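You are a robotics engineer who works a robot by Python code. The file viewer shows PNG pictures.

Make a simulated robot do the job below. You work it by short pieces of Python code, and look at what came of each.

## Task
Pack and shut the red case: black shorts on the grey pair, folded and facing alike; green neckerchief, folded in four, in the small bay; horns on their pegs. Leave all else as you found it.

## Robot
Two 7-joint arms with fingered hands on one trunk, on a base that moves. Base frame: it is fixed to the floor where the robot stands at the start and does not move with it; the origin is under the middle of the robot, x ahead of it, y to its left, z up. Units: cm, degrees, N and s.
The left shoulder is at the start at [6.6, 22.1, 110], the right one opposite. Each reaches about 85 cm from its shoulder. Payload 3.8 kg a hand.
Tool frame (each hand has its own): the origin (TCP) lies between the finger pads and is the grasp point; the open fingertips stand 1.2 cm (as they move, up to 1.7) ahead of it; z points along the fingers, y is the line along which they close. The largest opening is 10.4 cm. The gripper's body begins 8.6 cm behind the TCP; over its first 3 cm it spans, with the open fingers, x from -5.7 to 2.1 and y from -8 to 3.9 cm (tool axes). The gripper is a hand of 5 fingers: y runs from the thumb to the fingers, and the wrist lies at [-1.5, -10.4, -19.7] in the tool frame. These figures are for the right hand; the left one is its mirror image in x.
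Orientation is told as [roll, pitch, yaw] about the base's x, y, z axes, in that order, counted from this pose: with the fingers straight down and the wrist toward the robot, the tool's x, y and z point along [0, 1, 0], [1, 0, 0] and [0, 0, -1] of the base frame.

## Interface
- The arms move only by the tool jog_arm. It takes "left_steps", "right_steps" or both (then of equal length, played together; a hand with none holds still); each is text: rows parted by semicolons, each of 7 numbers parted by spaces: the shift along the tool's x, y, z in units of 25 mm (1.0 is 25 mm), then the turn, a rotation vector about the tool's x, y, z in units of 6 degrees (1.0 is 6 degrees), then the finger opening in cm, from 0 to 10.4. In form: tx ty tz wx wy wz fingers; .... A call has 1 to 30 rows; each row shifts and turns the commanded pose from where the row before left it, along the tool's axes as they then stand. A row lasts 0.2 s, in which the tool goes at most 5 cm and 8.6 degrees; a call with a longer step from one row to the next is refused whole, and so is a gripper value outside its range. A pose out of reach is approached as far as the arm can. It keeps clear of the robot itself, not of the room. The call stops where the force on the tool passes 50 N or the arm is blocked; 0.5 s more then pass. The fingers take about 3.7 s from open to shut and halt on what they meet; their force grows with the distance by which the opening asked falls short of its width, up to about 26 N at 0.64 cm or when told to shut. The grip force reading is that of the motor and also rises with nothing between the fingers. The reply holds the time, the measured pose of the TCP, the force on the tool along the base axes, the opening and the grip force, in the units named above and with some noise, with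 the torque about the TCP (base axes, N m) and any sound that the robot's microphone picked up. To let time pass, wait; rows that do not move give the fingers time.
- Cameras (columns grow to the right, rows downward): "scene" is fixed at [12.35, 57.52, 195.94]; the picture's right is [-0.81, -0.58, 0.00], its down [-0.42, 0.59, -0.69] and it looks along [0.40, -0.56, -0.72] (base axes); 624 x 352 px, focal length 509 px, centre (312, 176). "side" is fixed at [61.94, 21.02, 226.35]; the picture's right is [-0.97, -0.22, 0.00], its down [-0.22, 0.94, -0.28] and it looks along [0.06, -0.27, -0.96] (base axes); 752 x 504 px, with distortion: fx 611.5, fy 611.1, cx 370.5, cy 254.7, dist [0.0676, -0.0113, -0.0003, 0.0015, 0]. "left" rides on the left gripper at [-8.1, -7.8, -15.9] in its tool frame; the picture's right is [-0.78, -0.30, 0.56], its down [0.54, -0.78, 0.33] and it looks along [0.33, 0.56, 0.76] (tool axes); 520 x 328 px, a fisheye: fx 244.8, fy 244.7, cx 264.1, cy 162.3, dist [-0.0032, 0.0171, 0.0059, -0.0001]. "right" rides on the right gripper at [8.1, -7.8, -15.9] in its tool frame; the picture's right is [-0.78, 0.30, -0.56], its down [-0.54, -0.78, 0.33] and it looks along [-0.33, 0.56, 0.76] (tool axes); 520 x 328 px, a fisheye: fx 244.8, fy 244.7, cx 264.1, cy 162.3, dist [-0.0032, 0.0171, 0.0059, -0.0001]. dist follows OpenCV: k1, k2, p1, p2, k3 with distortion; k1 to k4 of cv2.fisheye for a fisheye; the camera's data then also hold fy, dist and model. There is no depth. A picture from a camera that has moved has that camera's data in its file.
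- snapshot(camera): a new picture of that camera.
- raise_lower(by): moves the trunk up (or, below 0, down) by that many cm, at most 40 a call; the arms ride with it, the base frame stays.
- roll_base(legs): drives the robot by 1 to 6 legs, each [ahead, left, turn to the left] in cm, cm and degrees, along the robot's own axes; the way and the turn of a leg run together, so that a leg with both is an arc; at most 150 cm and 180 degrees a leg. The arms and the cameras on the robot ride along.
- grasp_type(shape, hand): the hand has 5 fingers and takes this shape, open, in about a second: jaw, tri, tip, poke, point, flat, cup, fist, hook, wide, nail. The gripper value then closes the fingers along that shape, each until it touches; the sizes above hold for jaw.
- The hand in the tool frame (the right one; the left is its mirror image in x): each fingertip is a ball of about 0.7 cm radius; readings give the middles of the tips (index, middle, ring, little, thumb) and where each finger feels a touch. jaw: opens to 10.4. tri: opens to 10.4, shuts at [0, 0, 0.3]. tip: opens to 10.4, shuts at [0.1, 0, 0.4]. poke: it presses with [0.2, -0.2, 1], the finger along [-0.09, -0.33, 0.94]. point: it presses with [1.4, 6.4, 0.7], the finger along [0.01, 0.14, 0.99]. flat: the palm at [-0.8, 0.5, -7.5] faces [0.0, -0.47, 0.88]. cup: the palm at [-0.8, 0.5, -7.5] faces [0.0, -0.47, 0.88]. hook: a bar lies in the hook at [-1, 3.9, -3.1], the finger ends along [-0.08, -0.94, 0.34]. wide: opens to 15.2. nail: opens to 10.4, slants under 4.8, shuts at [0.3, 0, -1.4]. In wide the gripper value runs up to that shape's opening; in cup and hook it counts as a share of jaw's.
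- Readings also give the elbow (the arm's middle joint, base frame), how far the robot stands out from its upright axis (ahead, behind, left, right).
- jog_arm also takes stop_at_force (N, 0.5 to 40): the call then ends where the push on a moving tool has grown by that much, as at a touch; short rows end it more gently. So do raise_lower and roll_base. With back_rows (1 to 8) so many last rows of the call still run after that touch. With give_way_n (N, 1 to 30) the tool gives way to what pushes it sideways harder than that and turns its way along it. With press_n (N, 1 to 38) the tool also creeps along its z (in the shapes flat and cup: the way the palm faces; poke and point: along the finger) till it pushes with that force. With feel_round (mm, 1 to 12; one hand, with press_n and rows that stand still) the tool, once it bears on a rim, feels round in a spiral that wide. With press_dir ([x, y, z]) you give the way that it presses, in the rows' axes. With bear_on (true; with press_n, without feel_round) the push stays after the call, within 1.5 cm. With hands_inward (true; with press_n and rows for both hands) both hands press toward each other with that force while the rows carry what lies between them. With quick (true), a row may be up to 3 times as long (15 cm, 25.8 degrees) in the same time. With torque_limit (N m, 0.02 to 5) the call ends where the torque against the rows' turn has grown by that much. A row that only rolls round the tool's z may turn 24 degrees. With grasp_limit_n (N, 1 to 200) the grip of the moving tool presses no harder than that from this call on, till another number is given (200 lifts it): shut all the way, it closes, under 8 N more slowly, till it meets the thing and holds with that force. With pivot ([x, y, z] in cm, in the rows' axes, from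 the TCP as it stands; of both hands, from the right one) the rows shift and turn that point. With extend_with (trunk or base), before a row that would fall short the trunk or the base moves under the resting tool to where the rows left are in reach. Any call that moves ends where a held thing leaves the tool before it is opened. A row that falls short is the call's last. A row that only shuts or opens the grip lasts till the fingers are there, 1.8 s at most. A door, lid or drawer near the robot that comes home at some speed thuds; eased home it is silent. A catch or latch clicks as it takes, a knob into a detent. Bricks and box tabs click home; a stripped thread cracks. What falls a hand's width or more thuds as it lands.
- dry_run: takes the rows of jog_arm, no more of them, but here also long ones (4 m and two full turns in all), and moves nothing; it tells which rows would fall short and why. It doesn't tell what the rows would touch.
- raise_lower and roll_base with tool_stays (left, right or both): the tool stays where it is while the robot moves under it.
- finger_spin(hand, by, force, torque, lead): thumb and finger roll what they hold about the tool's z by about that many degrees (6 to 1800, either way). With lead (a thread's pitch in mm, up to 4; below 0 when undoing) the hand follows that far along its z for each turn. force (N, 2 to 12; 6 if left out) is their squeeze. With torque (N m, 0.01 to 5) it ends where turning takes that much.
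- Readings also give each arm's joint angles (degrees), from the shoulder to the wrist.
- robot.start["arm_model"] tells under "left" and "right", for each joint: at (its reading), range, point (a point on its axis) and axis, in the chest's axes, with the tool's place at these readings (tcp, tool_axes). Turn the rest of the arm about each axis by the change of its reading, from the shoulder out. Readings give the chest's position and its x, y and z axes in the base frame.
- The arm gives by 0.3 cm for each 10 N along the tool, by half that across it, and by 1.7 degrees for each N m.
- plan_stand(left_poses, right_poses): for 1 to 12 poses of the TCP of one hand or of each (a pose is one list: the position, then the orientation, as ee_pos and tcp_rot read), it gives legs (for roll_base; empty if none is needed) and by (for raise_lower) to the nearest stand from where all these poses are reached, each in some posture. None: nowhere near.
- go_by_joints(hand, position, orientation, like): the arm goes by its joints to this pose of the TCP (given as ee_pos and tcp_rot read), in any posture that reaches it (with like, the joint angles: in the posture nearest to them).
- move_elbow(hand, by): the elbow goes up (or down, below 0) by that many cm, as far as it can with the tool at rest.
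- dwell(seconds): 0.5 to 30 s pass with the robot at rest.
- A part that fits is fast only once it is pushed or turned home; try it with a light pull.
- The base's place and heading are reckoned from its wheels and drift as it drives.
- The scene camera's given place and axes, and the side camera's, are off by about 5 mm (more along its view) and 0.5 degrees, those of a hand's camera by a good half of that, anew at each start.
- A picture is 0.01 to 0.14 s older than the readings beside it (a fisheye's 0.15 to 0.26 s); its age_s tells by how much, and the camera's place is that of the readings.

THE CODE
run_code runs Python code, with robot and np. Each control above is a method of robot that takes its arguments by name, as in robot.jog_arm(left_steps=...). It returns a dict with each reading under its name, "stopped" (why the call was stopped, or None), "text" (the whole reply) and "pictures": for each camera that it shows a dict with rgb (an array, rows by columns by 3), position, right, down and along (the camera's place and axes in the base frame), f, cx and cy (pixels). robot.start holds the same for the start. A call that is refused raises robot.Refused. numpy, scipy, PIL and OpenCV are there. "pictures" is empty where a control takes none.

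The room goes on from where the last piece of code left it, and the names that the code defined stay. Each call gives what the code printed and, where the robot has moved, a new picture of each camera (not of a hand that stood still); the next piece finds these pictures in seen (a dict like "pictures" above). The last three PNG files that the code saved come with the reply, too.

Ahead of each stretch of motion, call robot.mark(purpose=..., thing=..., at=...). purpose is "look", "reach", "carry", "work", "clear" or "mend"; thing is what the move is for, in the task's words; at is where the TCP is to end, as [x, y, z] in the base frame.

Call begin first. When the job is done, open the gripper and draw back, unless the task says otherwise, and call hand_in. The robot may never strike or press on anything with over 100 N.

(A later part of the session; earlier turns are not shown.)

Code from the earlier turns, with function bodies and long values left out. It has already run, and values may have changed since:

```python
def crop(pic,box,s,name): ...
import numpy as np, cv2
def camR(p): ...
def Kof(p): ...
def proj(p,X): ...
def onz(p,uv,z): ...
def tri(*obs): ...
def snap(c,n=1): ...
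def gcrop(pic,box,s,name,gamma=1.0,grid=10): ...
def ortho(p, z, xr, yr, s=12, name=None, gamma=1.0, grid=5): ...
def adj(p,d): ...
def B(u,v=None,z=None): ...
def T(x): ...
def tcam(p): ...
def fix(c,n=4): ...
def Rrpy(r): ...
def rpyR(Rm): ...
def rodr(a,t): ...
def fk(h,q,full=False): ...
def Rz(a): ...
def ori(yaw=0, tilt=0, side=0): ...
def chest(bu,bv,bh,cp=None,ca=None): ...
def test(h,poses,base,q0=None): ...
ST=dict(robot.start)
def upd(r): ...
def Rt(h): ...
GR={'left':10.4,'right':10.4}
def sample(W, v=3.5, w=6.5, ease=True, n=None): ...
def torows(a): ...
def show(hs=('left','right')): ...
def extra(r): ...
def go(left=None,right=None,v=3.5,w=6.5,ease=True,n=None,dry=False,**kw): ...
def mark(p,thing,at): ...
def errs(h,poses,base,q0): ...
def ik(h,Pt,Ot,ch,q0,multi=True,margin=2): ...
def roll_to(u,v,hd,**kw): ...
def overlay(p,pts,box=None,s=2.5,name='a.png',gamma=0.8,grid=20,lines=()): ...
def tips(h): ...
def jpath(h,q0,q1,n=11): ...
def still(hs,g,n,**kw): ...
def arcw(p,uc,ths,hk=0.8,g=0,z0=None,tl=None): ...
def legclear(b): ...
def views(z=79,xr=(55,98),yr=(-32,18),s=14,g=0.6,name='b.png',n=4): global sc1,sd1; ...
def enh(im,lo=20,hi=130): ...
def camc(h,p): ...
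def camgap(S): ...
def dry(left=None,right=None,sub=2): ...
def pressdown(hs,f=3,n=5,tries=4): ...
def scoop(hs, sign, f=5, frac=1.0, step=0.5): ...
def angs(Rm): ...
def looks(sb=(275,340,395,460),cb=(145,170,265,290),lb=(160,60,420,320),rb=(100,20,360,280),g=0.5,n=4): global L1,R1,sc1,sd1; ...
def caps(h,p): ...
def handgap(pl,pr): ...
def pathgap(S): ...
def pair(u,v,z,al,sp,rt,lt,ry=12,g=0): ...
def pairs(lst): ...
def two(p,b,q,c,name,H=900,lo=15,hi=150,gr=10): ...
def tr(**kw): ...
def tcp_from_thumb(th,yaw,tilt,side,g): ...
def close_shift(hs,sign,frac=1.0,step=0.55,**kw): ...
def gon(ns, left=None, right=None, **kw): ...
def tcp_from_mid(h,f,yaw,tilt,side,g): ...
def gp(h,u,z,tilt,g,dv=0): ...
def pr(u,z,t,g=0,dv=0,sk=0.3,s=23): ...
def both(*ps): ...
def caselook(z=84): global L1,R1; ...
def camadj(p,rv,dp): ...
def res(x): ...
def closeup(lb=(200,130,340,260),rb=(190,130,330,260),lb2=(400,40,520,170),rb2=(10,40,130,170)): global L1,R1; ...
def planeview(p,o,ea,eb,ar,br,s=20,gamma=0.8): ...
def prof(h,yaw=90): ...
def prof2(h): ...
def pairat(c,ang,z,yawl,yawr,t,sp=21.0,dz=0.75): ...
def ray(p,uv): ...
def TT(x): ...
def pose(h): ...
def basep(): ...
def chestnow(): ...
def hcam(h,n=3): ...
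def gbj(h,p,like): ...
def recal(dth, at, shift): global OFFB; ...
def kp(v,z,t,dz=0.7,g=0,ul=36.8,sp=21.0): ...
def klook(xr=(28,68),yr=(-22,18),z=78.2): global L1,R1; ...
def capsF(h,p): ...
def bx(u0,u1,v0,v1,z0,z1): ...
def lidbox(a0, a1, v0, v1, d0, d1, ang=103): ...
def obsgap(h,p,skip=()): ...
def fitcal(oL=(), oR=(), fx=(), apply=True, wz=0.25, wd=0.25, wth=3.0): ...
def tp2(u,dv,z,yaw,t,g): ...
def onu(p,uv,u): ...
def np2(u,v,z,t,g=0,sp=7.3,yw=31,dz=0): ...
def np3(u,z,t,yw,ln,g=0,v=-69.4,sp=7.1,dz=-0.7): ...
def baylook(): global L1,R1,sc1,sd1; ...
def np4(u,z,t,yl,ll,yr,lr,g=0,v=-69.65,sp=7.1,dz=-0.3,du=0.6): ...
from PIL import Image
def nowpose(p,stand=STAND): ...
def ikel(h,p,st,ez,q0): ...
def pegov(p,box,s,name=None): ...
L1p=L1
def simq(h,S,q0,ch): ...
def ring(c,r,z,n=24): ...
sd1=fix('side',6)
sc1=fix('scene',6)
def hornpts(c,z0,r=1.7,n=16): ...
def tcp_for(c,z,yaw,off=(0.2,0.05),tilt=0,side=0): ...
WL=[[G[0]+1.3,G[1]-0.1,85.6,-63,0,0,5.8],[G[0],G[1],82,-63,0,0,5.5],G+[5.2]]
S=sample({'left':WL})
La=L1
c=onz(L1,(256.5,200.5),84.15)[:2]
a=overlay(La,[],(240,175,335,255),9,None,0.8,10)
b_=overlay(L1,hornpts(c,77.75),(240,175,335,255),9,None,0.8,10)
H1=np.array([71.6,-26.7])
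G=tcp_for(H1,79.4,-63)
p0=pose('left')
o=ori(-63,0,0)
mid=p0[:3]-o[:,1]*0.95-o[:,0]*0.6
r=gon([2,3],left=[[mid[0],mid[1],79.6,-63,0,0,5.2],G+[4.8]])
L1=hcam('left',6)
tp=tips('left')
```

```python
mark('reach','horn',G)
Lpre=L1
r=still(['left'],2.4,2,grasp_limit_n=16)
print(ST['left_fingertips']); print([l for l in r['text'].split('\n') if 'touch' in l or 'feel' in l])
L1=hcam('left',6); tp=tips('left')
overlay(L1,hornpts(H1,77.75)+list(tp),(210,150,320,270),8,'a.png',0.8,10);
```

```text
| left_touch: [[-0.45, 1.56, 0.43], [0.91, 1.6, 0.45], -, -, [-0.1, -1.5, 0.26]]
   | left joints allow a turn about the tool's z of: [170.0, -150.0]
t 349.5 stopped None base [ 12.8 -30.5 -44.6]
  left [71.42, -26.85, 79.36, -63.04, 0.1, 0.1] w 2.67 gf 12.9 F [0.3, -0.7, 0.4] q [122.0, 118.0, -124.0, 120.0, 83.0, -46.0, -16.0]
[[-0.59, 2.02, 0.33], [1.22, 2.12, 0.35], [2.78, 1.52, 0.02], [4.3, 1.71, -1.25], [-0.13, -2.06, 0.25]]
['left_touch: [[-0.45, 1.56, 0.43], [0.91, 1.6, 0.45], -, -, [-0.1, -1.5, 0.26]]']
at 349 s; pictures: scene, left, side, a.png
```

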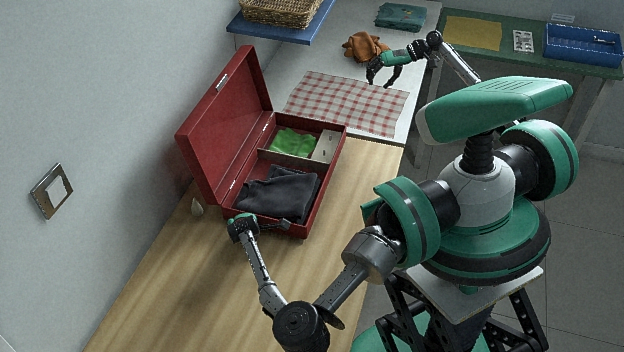

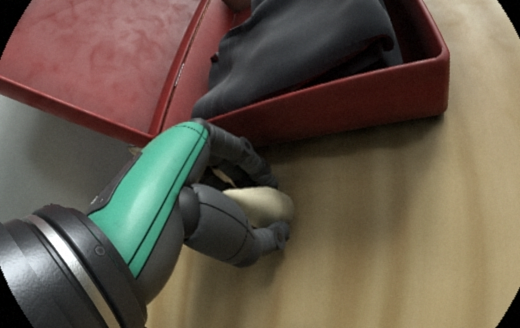

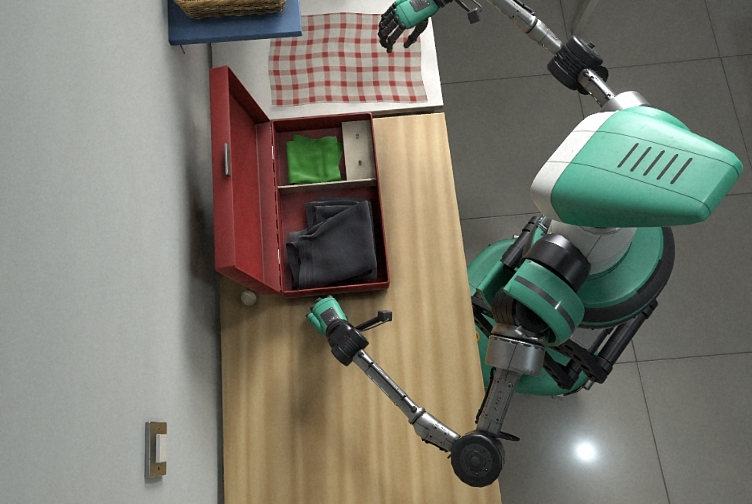

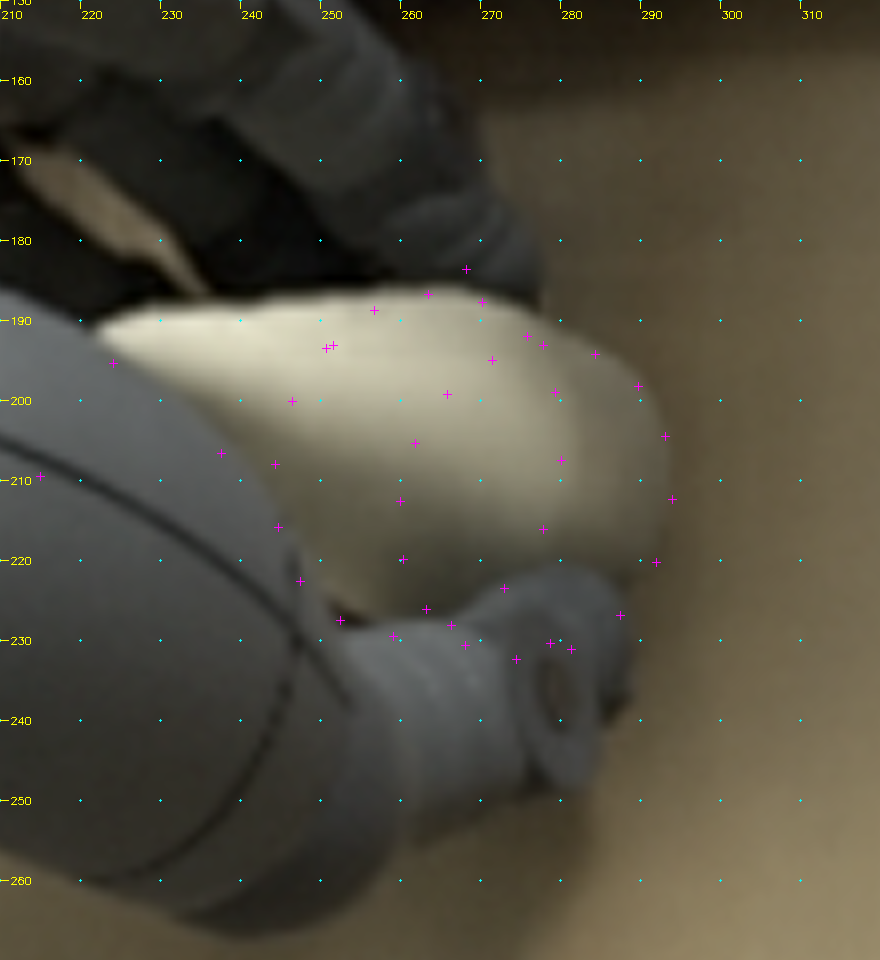

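```python
for z in (82.0,82.3): print(z,onz(L1p,(332,205.7),z),onz(L1p,(338,212.2),z-1.8),onz(L1p,(323.4,268.8),z),onz(L1p,(330.8,273.8),z-1.8))
PR=np.array([61.2,-73.55]); PL=np.array([61.1,-65.85])
Hv=tcp_for(PR,87.3,-63,off=(0.25,0.08))
g=2.3
WL=[[71.3,-27.0,84.5,-63,0,0,g],[70.2,-31.5,89.5,-63,0,0,g],[65.5,-54,90.5,-63,0,0,g],[61.4,-71.3,89.2,-63,0,0,g],Hv+[g]]
GR['left']=2.4
WL=[w[:6]+[2.4] for w in WL]
S=sample({'left':WL}); print(min(obsgap('left',np.r_[p[:6],3.0],skip=('table',)) for p in S['left']))
o=simq('left',S['left'],ST['left_joint angles'],chest(*basep())); print(o[::3].round(0)); print(o[-1].round(0))
if o[:,0].max()<160 and o[:,2].min()>-143:
    mark('carry','horn',Hv)
    r=go(left=WL,v=3.0)
    L1=hcam('left',6); R1=hcam('right',6)
    print(ST['left_fingertips'])
```

```text
82.0 [ 61.27959548 -73.68066821  82.        ] [ 61.3606817  -73.78250452  80.2       ] [ 61.34295927 -66.00103851  82.        ] [ 61.36134565 -65.97766631  80.2       ]
82.3 [ 61.10730729 -73.47445677  82.3       ] [ 61.20055    -73.59078211  80.5       ] [ 61.16979547 -65.90095067  82.3       ] [ 61.20120548 -65.88553992  80.5       ]
(2.0, 'idx', 'lw')
[[ 123.  116. -125.  119.   84.  -46.  -16.   46.    7.  104.]
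 [ 126.  115. -114.  123.   87.  -58.  -10.   46.    7.  105.]
 [ 127.  101. -114.  126.   82.  -57.    9.   52.    3.  108.]
 [ 126.   79. -116.  122.   76.  -53.   30.   58.   -5.  112.]
 [ 123.   57. -114.  111.   74.  -50.   44.   62.  -15.  115.]
 [ 118.   36. -112.   95.   75.  -50.   49.   61.  -25.  116.]
 [ 113.   24. -111.   82.   75.  -48.   49.   59.  -32.  114.]]
[ 113.   24. -111.   82.   75.  -48.   49.   59.  -32.  114.]
   | left_touch: [[-0.31, 1.62, 0.35], [0.88, 1.62, 0.39], -, -, [-0.02, -1.51, 0.3]]
   | left joints allow a turn about the tool's z of: [80.0, -100.0]
t 354.2 stopped None base [ 12.8 -30.5 -44.6]
  left [61.1, -73.56, 87.25, -62.94, -0.4, -0.1] w 2.7 gf 13.0 F [0.5, -0.5, 0.1] q [112.0, 25.0, -110.0, 83.0, 74.0, -49.0, 50.0]
[[-0.59, 2.02, 0.33], [1.16, 2.11, 0.43], [2.78, 1.52, 0.02], [4.3, 1.71, -1.25], [-0.03, -2.15, 0.25]]
at 354 s; pictures: scene, left, side
```

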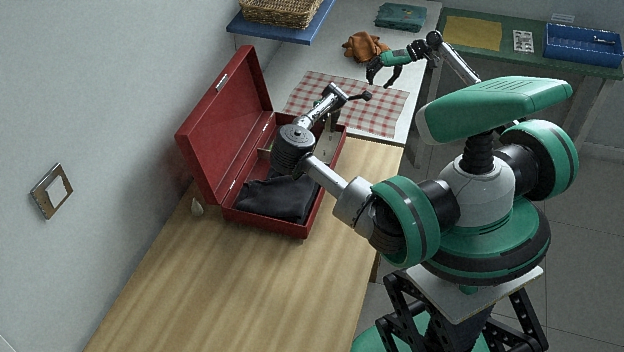

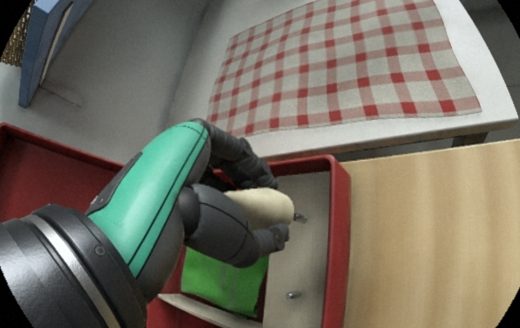

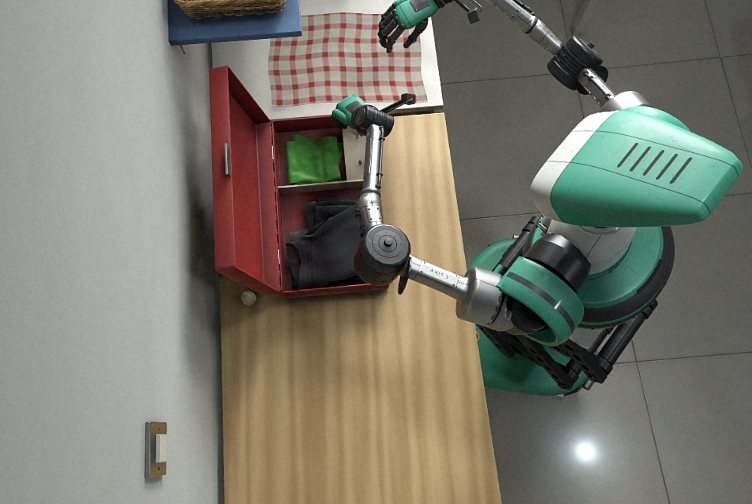

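```python
def held(h='left',off=(0.27,0.09),zb=1.62):
    p=pose(h); o=Rt(h); return p[:3]+o[:,0]*off[0]+o[:,1]*off[1]+o[:,2]*zb
hb=held(); print('horn base',hb.round(2))
pg=[np.r_[P_,z] for P_ in (PR,PL) for z in (80.45,82.25)]
a=overlay(L1,hornpts(hb[:2],hb[2])+pg,(215,170,335,310),7,None,0.8,10)
b_=overlay(R1,hornpts(hb[:2],hb[2],n=8)+pg,(115,55,215,155),9.8,None,0.8,10)
m=min(len(a),len(b_)); Image.fromarray(np.hstack([a[:m],b_[:m]])).save('a.png')
print([proj(L1,x).round(1) for x in pg]); print([proj(R1,x).round(1) for x in pg])
```

```text
horn base [ 61.38 -73.51  85.63]
[array([303.3, 219.2]), array([295.4, 216.8]), array([298.1, 293.8]), array([289.6, 296.3])]
[array([157.7, 132.1]), array([162.1, 124.5]), array([130.3, 100.8]), array([133.9,  92.8])]
at 354 s; pictures: a.png
```

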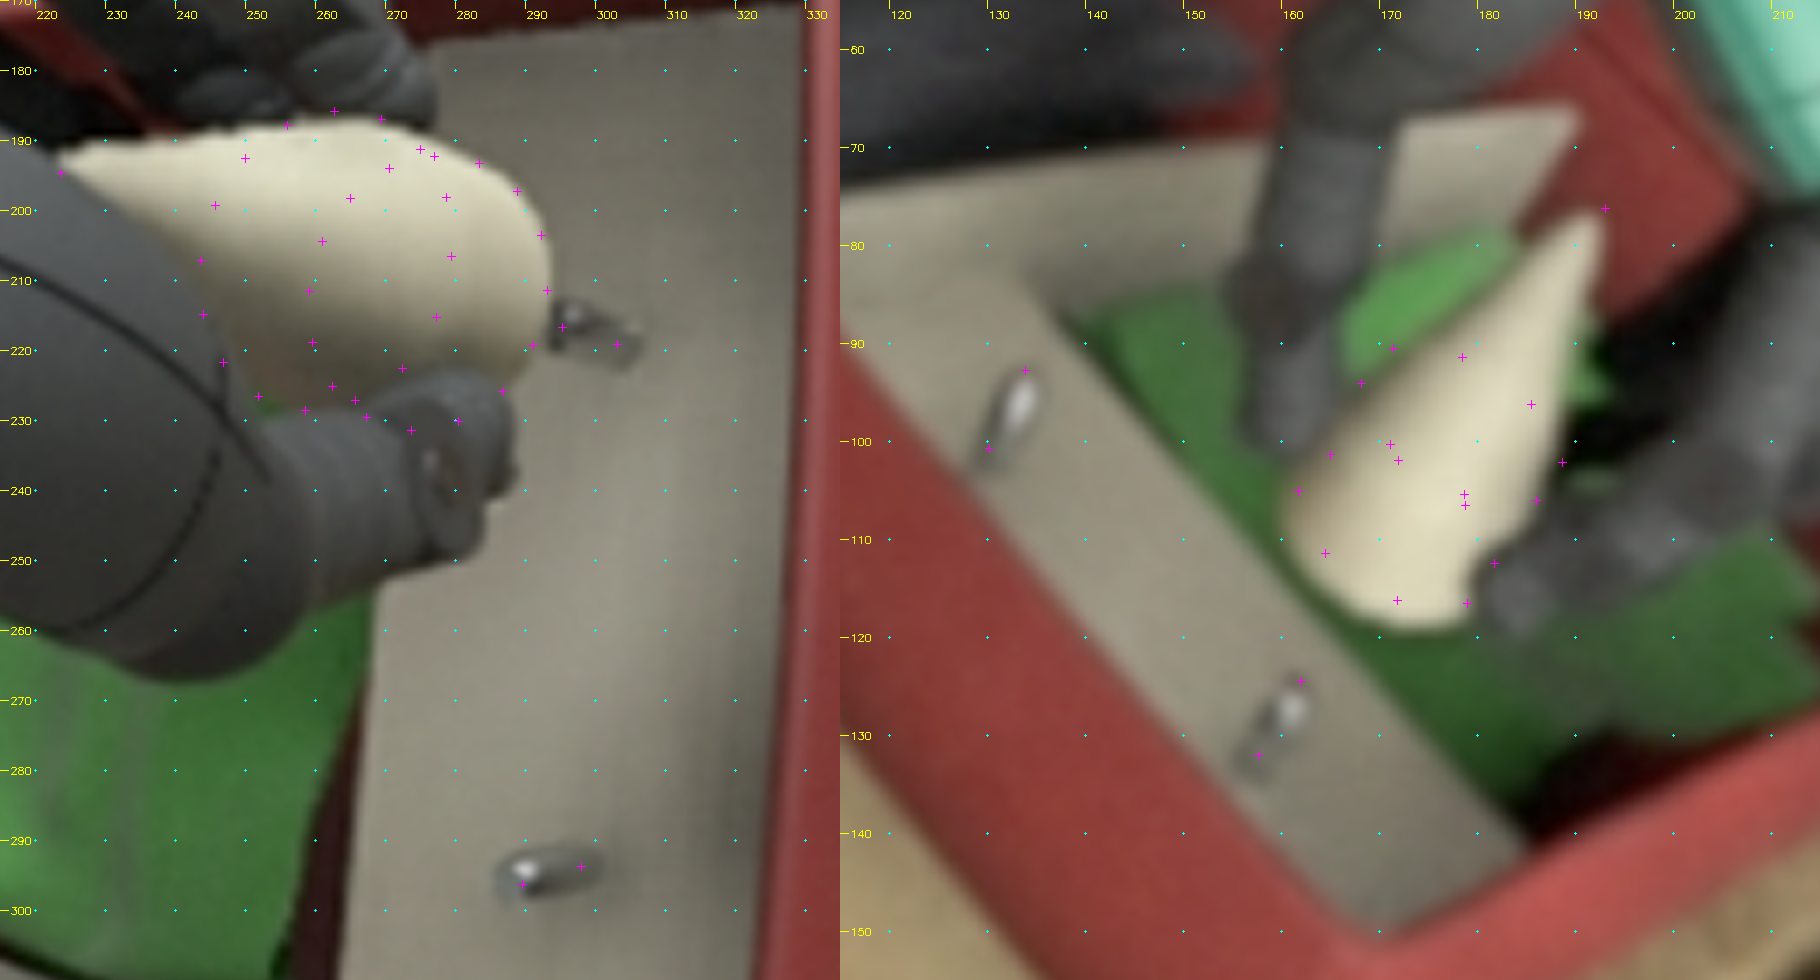

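```python
PR=np.array([61.2,-73.57]); OFFHORN=(0.22,0.07)
A_=tcp_for(PR,85.0,-63,off=OFFHORN); B_=tcp_for(PR,82.05,-63,off=OFFHORN)
print(np.round(B_,2),obsgap('left',B_+[2.8],skip=('pegR',)))
mark('carry','horn',B_)
r=gon([5,9],left=[A_+[2.4],B_+[2.4]],stop_at_force=4)
print(r['text'][:330]); print(held(off=OFFHORN).round(2))
L1=hcam('left',5); R1=hcam('right',5)
def pegview(P_,name='a.png',box2=(115,75,215,175)):
    hb=held(off=OFFHORN); sp=ring(P_,1.7,80.45,12)
    a=overlay(L1,ring(hb,1.7,hb[2],16),(215,160,335,300),7,None,0.8,10)
    b_=overlay(R1,sp,box2,9.8,None,0.8,10)
    m=min(len(a),len(b_)); Image.fromarray(np.hstack([a[:m],b_[:m]])).save(name)
pegview(PR)
```

```text
[ 60.97 -73.61  82.05 -63.     0.     0.  ] (-0.1, 'th', 'shelf')
   | left_touch: [[-0.26, 1.59, 0.36], [0.88, 1.57, 0.42], -, -, [-0.01, -1.63, 0.21]]
   | left joints allow a turn about the tool's z of: [80.0, -90.0]
t 357.5 stopped None base [ 12.8 -30.5 -44.6]
  left [60.95, -73.72, 82.22, -63.04, 0.2, -0.2] w 2.73 gf 13.2 F [-0.2, 0.4, 3.7] q [108.0, 24.0, -113.0, 81.0, 68.0, -44.0, 54.0]
time_s: 357.5
left_ee_pos: [81.59, -50.95, 82.22]
left_tcp_rot: [-0.2, -0.2, -44.2]
left_wrist_force: [-0.3, 0.3, 3.7]
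left_wrist_torque: [0.11, 0.09, -0.01]
left_grip_width: 2.73
left_gripper_force: 13.2
left_shape: jaw
left_fingertips: [[-0.59, 2.02, 0.33], [1.09, 2.01, 0.32], [2.78, 1.52, 0.02], [4.3, 1.71, -1.25], [-0.03, -2
[ 61.17 -73.69  80.6 ]
at 358 s; pictures: scene, left, side, a.png
```

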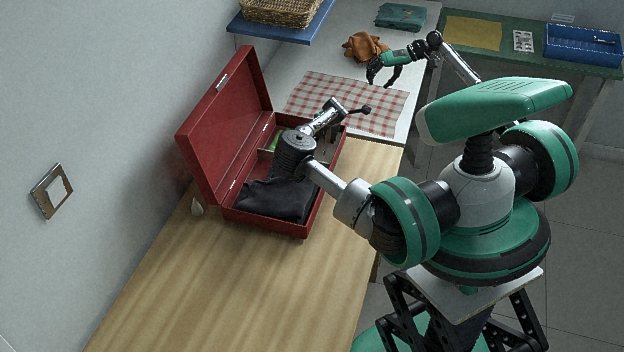

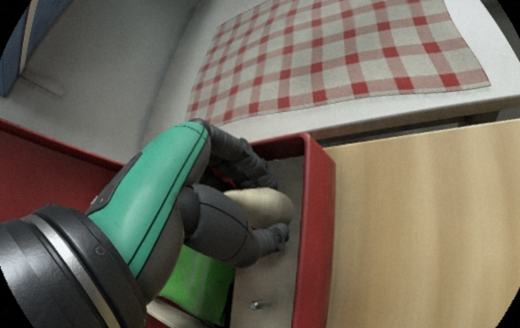

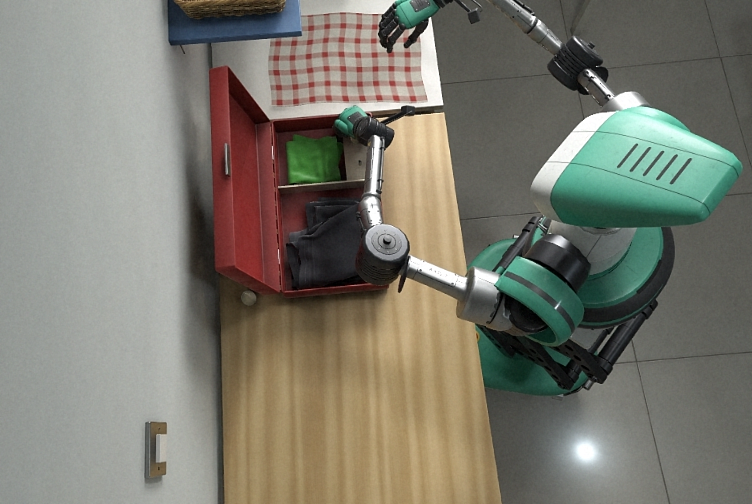

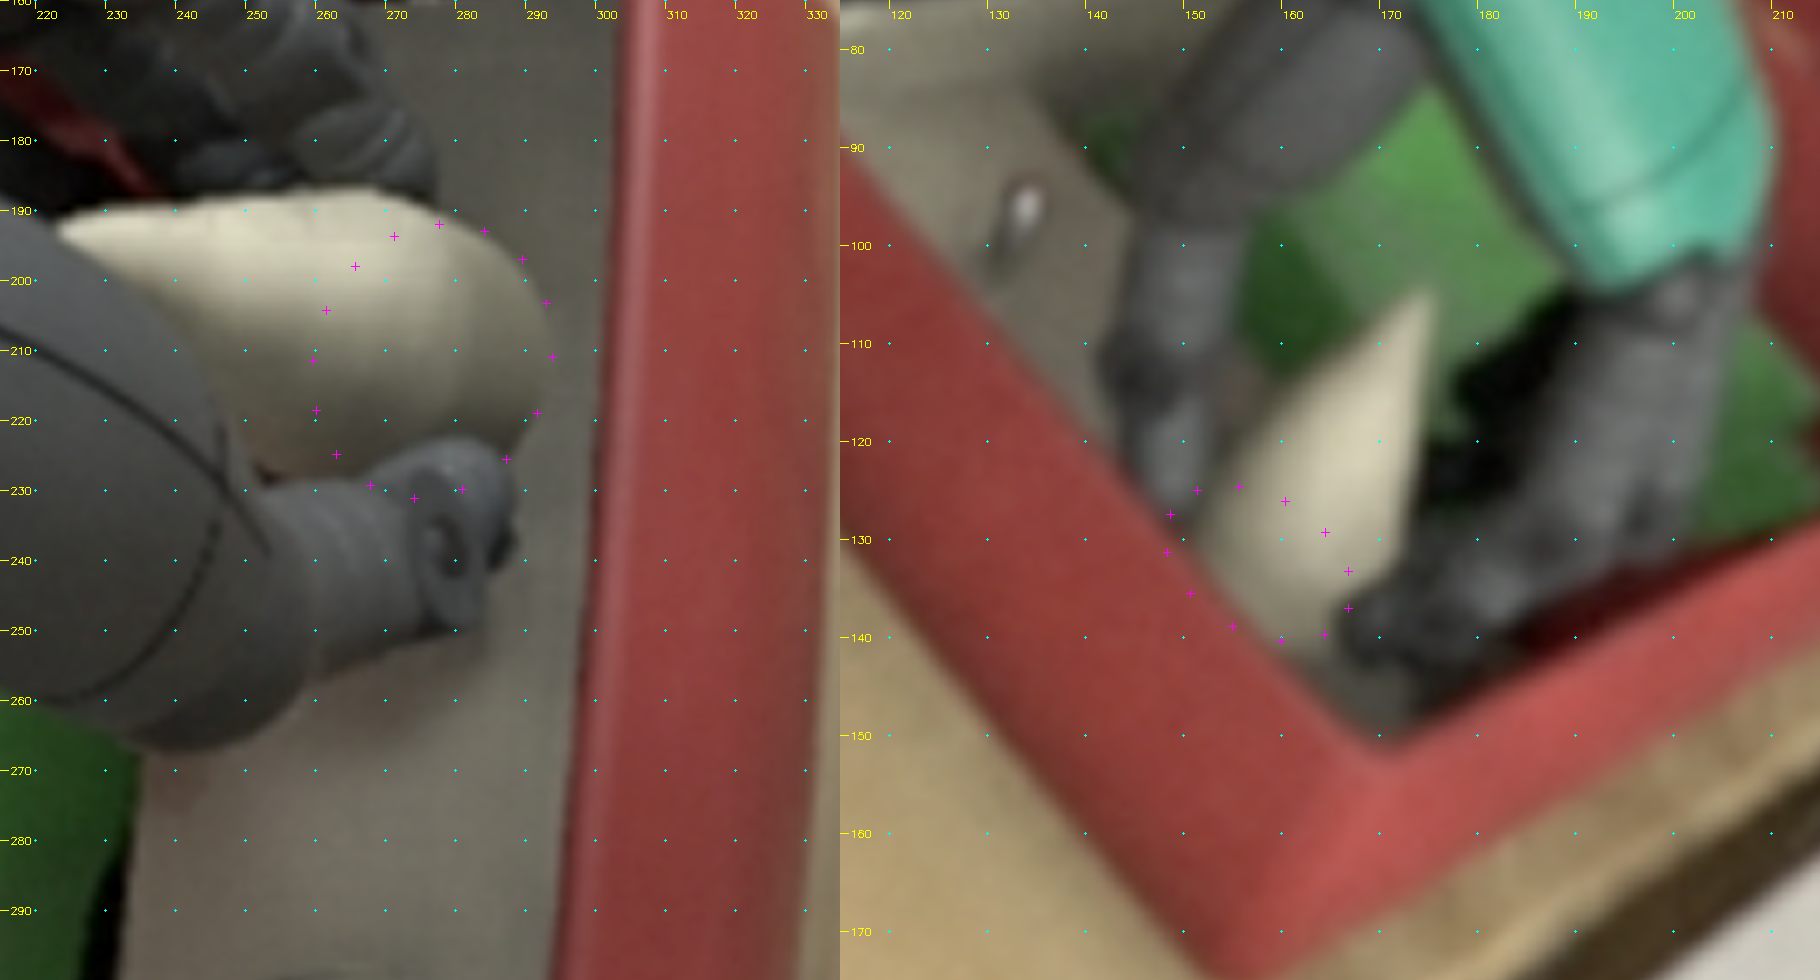

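```python
mark('work','horn',B_)
r=still(['left'],2.4,5,press_n=12)
print(r['text'][:200]); print(held(off=OFFHORN).round(2))
L1=hcam('left',5); R1=hcam('right',5); pegview(PR)
```

```text
| left_touch: [[-0.39, 1.58, 0.38], [0.89, 1.63, 0.37], -, -, [-0.02, -1.61, 0.34]]
   | left joints allow a turn about the tool's z of: [80.0, -90.0]
t 358.8 stopped None base [ 12.8 -30.5 -44.6]
  left [61.01, -73.72, 82.08, -62.94, 0.5, -0.3] w 2.7 gf 11.8 F [0.4, -0.7, 11.5] q [108.0, 24.0, -113.0, 81.0, 68.0, -44.0, 54.0]
time_s: 358.8
left_ee_pos: [81.65, -50.93, 82.08]
left_tcp_rot: [-0.3, -0.5, -44.1]
left_wrist_force: [0.6, -0.5, 11.5]
left_mean force: [0.32, -0.32, 8.84]
left_wrist_torque: [0.12, 0.06, -0.01]
left
[ 61.24 -73.7   80.46]
at 359 s; pictures: scene, side, a.png
```

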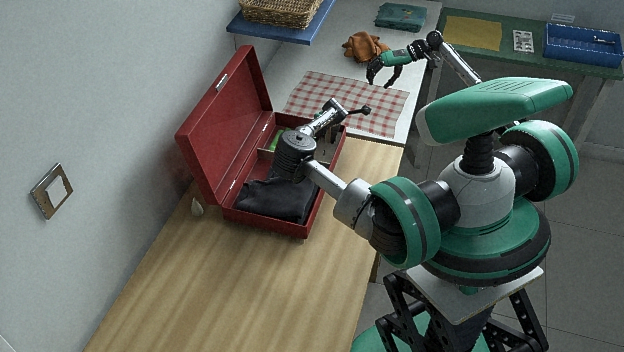

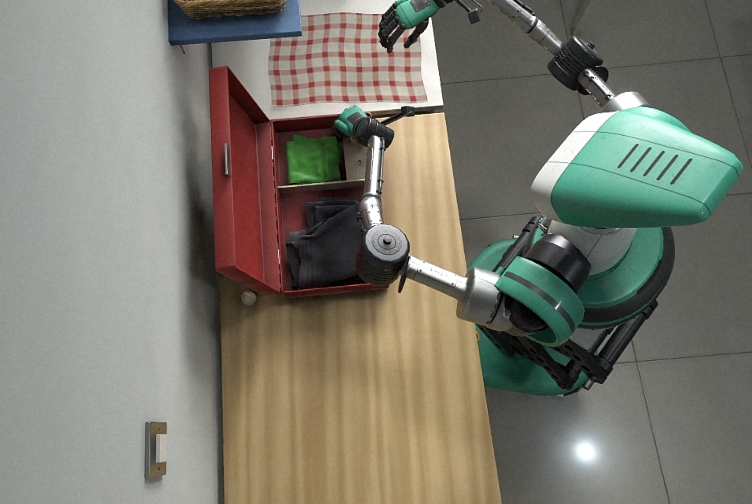

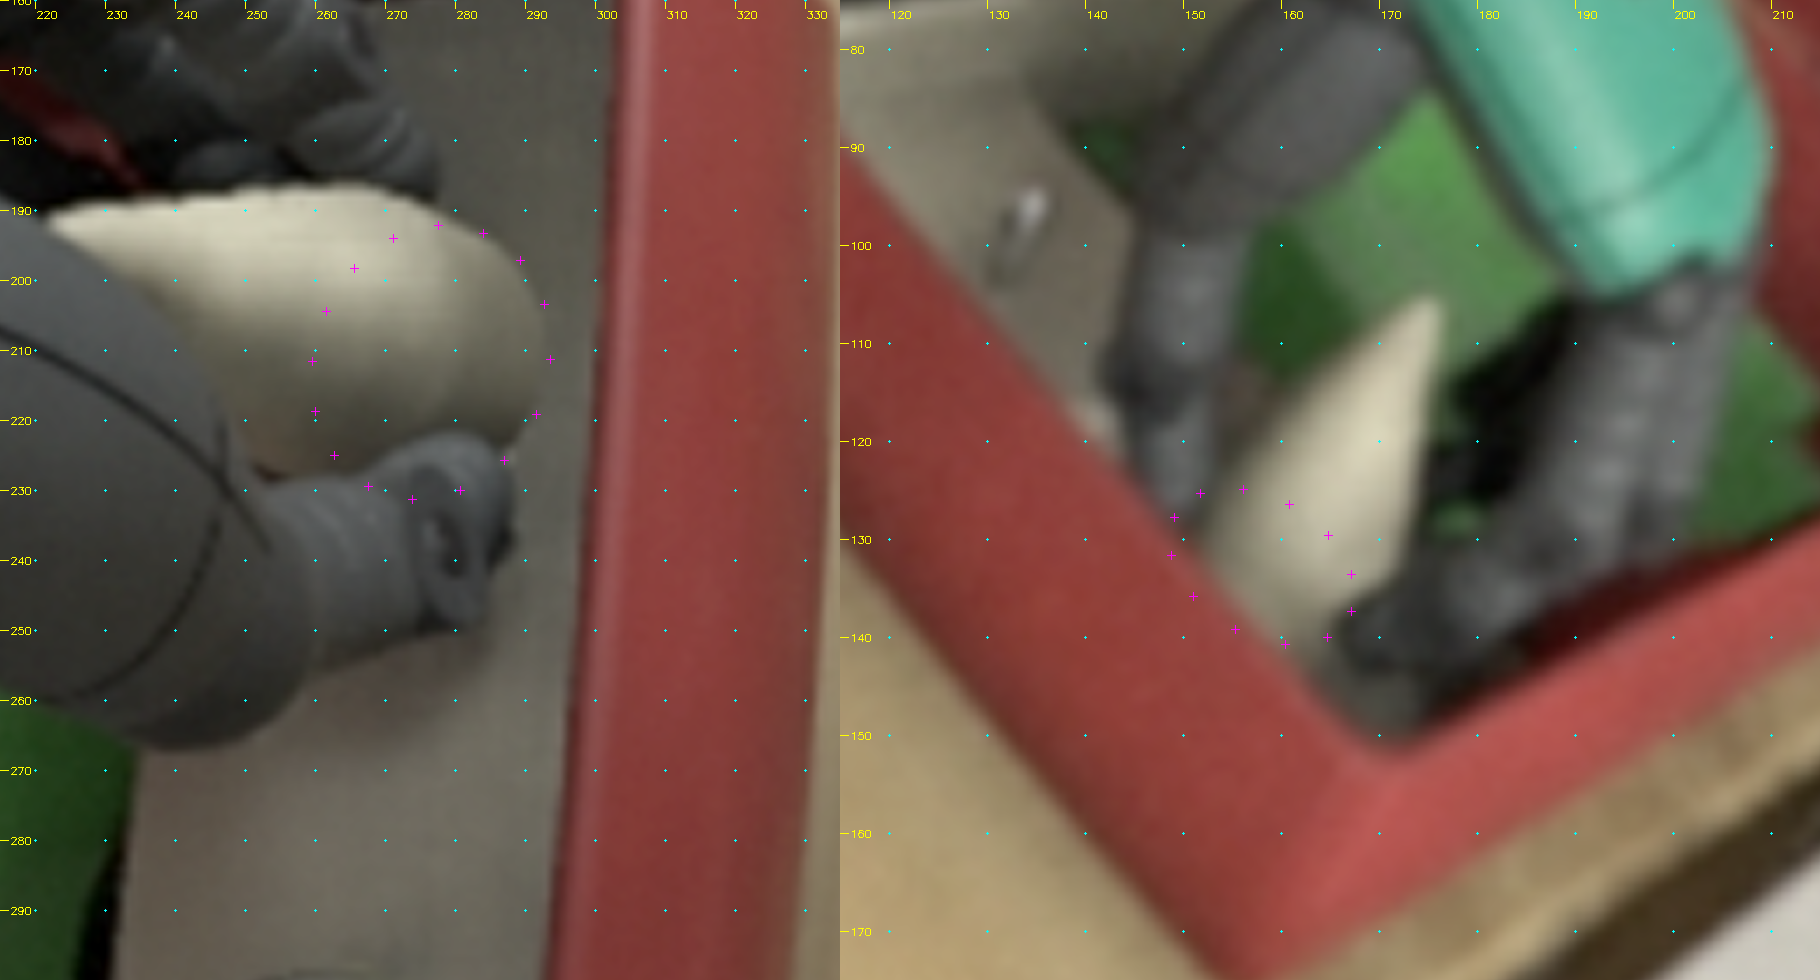

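```python
r=still(['left'],2.0,7,press_n=24,grasp_limit_n=18)
print(r['text'][:200]); print(held(off=OFFHORN).round(2))
L1=hcam('left',5); R1=hcam('right',5); pegview(PR)
```

```text
| left_touch: [[-0.45, 1.6, 0.4], [1.02, 1.72, 0.41], -, -, [-0.02, -1.56, 0.21]]
   | left joints allow a turn about the tool's z of: [80.0, -90.0]
t 360.8 stopped None base [ 12.8 -30.5 -44.6]
  left [60.98, -73.88, 81.82, -63.04, 1.1, -0.3] w 2.7 gf 17.9 F [1.0, -0.1, 23.8] q [107.0, 24.0, -113.0, 81.0, 67.0, -43.0, 55.0]
time_s: 360.8
left_ee_pos: [81.67, -51.09, 81.82]
left_tcp_rot: [-0.3, -1.1, -44.2]
left_wrist_force: [1.0, 0.2, 23.8]
left_mean force: [0.53, 0.83, 22.3]
left_wrist_torque: [0.11, 0.06, -0.05]
left_g
[ 61.21 -73.87  80.2 ]
at 361 s; pictures: scene, side, a.png
```

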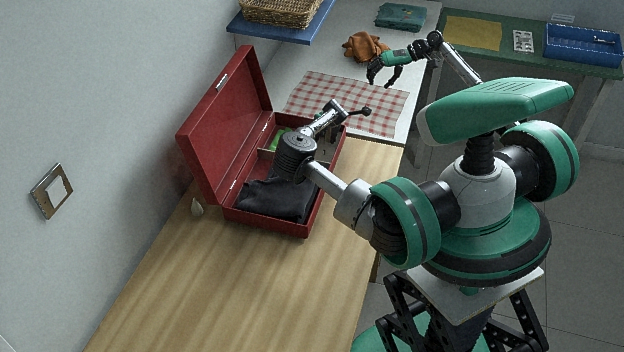

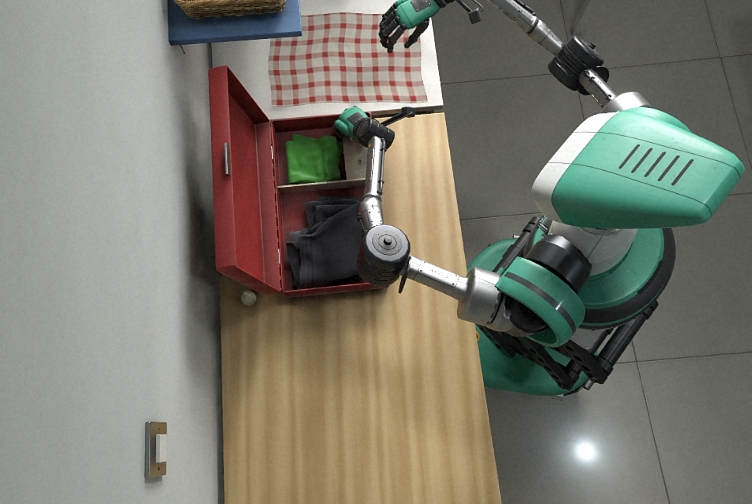

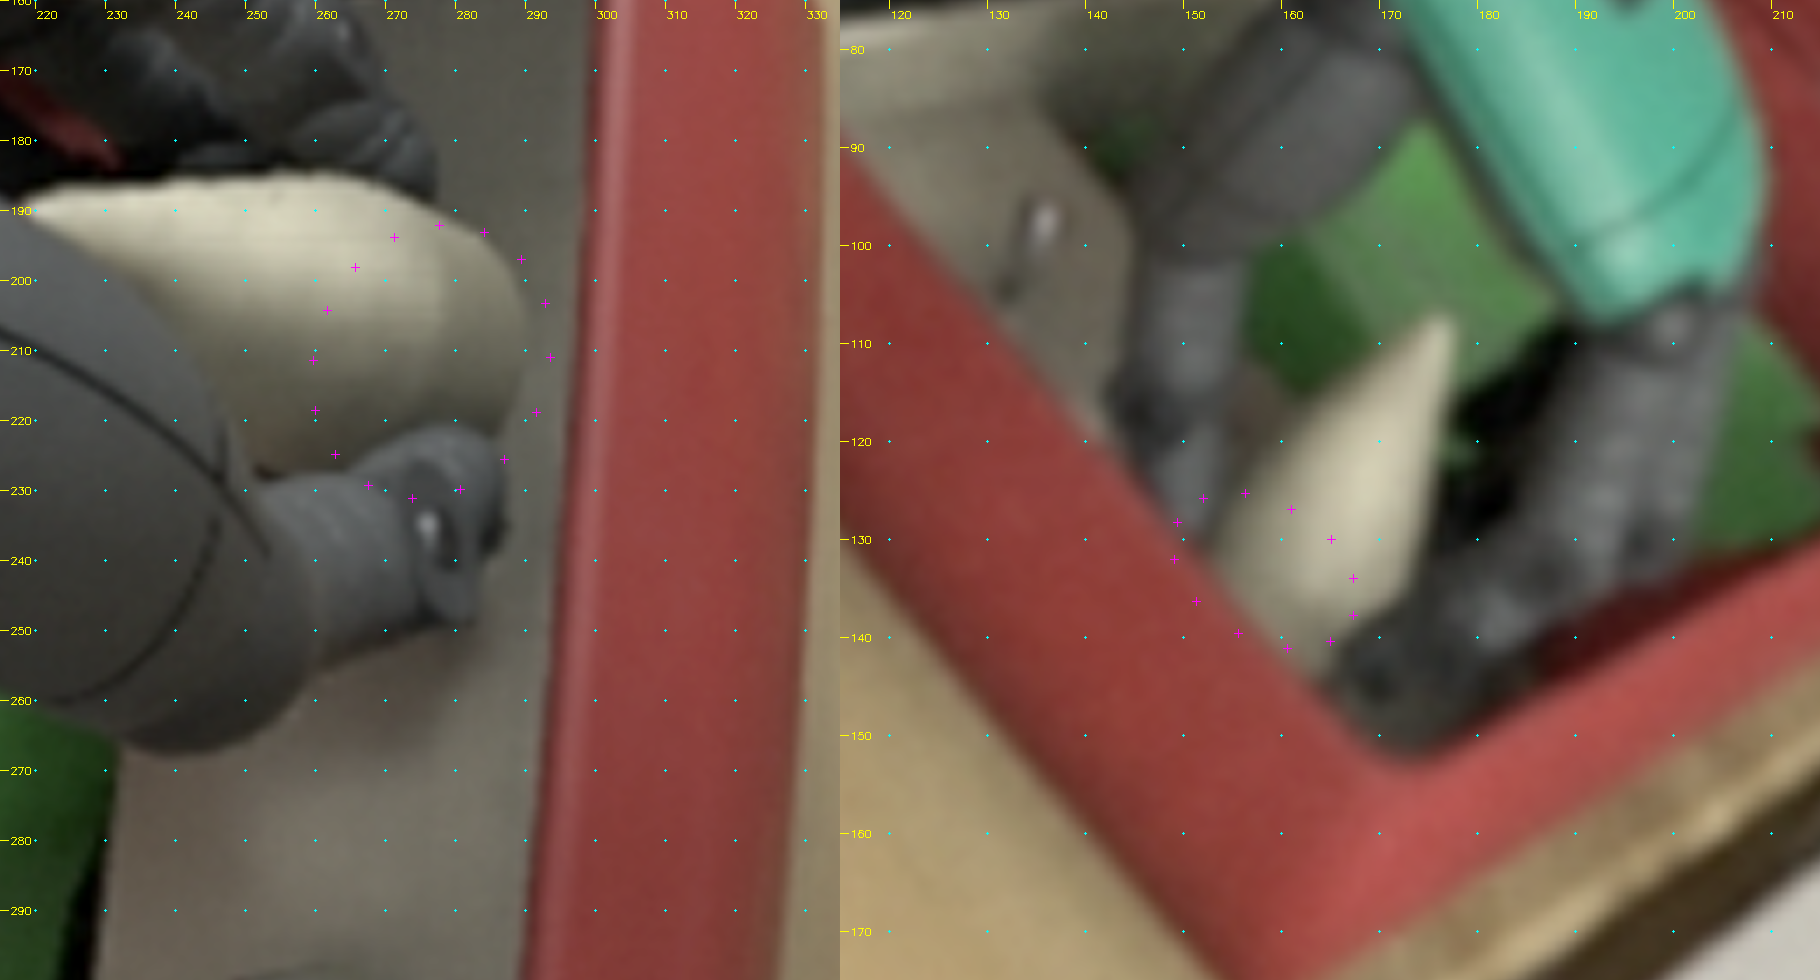

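```python
mark('clear','horn',B_)
r=still(['left'],3.5,7,press_n=3.5)
print(r['text'][:420])
L1=hcam('left',5); R1=hcam('right',5)
print(tips('left').round(2))
pegview(PR)
```

```text
| left_touch: [-, [0.77, 2.36, 1.16], -, -, -]
   | left joints allow a turn about the tool's z of: [80.0, -90.0]
t 363.1 stopped None base [ 12.8 -30.5 -44.6]
  left [60.95, -73.72, 81.85, -62.94, 0.3, -0.2] w 3.6 gf 0.1 F [0.3, -0.6, 4.4] q [107.0, 24.0, -112.0, 81.0, 68.0, -44.0, 54.0]
time_s: 363.1
left_ee_pos: [81.59, -50.95, 81.85]
left_tcp_rot: [-0.2, -0.3, -44.1]
left_wrist_force: [0.5, -0.5, 4.4]
left_mean force: [0.16, -0.38, 3.61]
left_wrist_torque: [0.05, 0.02, -0.02]
left_grip_width: 3.6
left_gripper_force: 0.1
left_shape: jaw
left_fingertips: [[-0.56, 2.42, 0.49], [1.13, 2.56, 0.35], [2.87, 1.88, -0.06], [4.32, 2.05, -1.14], [-0.07, -2.4, 0.17]]
left_touch: [-, [0.77, 2.36, 1.16], -, -, 
[[ 61.55 -76.13  81.37]
 [ 63.12 -75.49  81.51]
 [ 64.36 -74.09  81.91]
 [ 65.73 -73.57  82.99]
 [ 59.79 -71.62  81.67]]
at 363 s; pictures: scene, left, side, a.png
```

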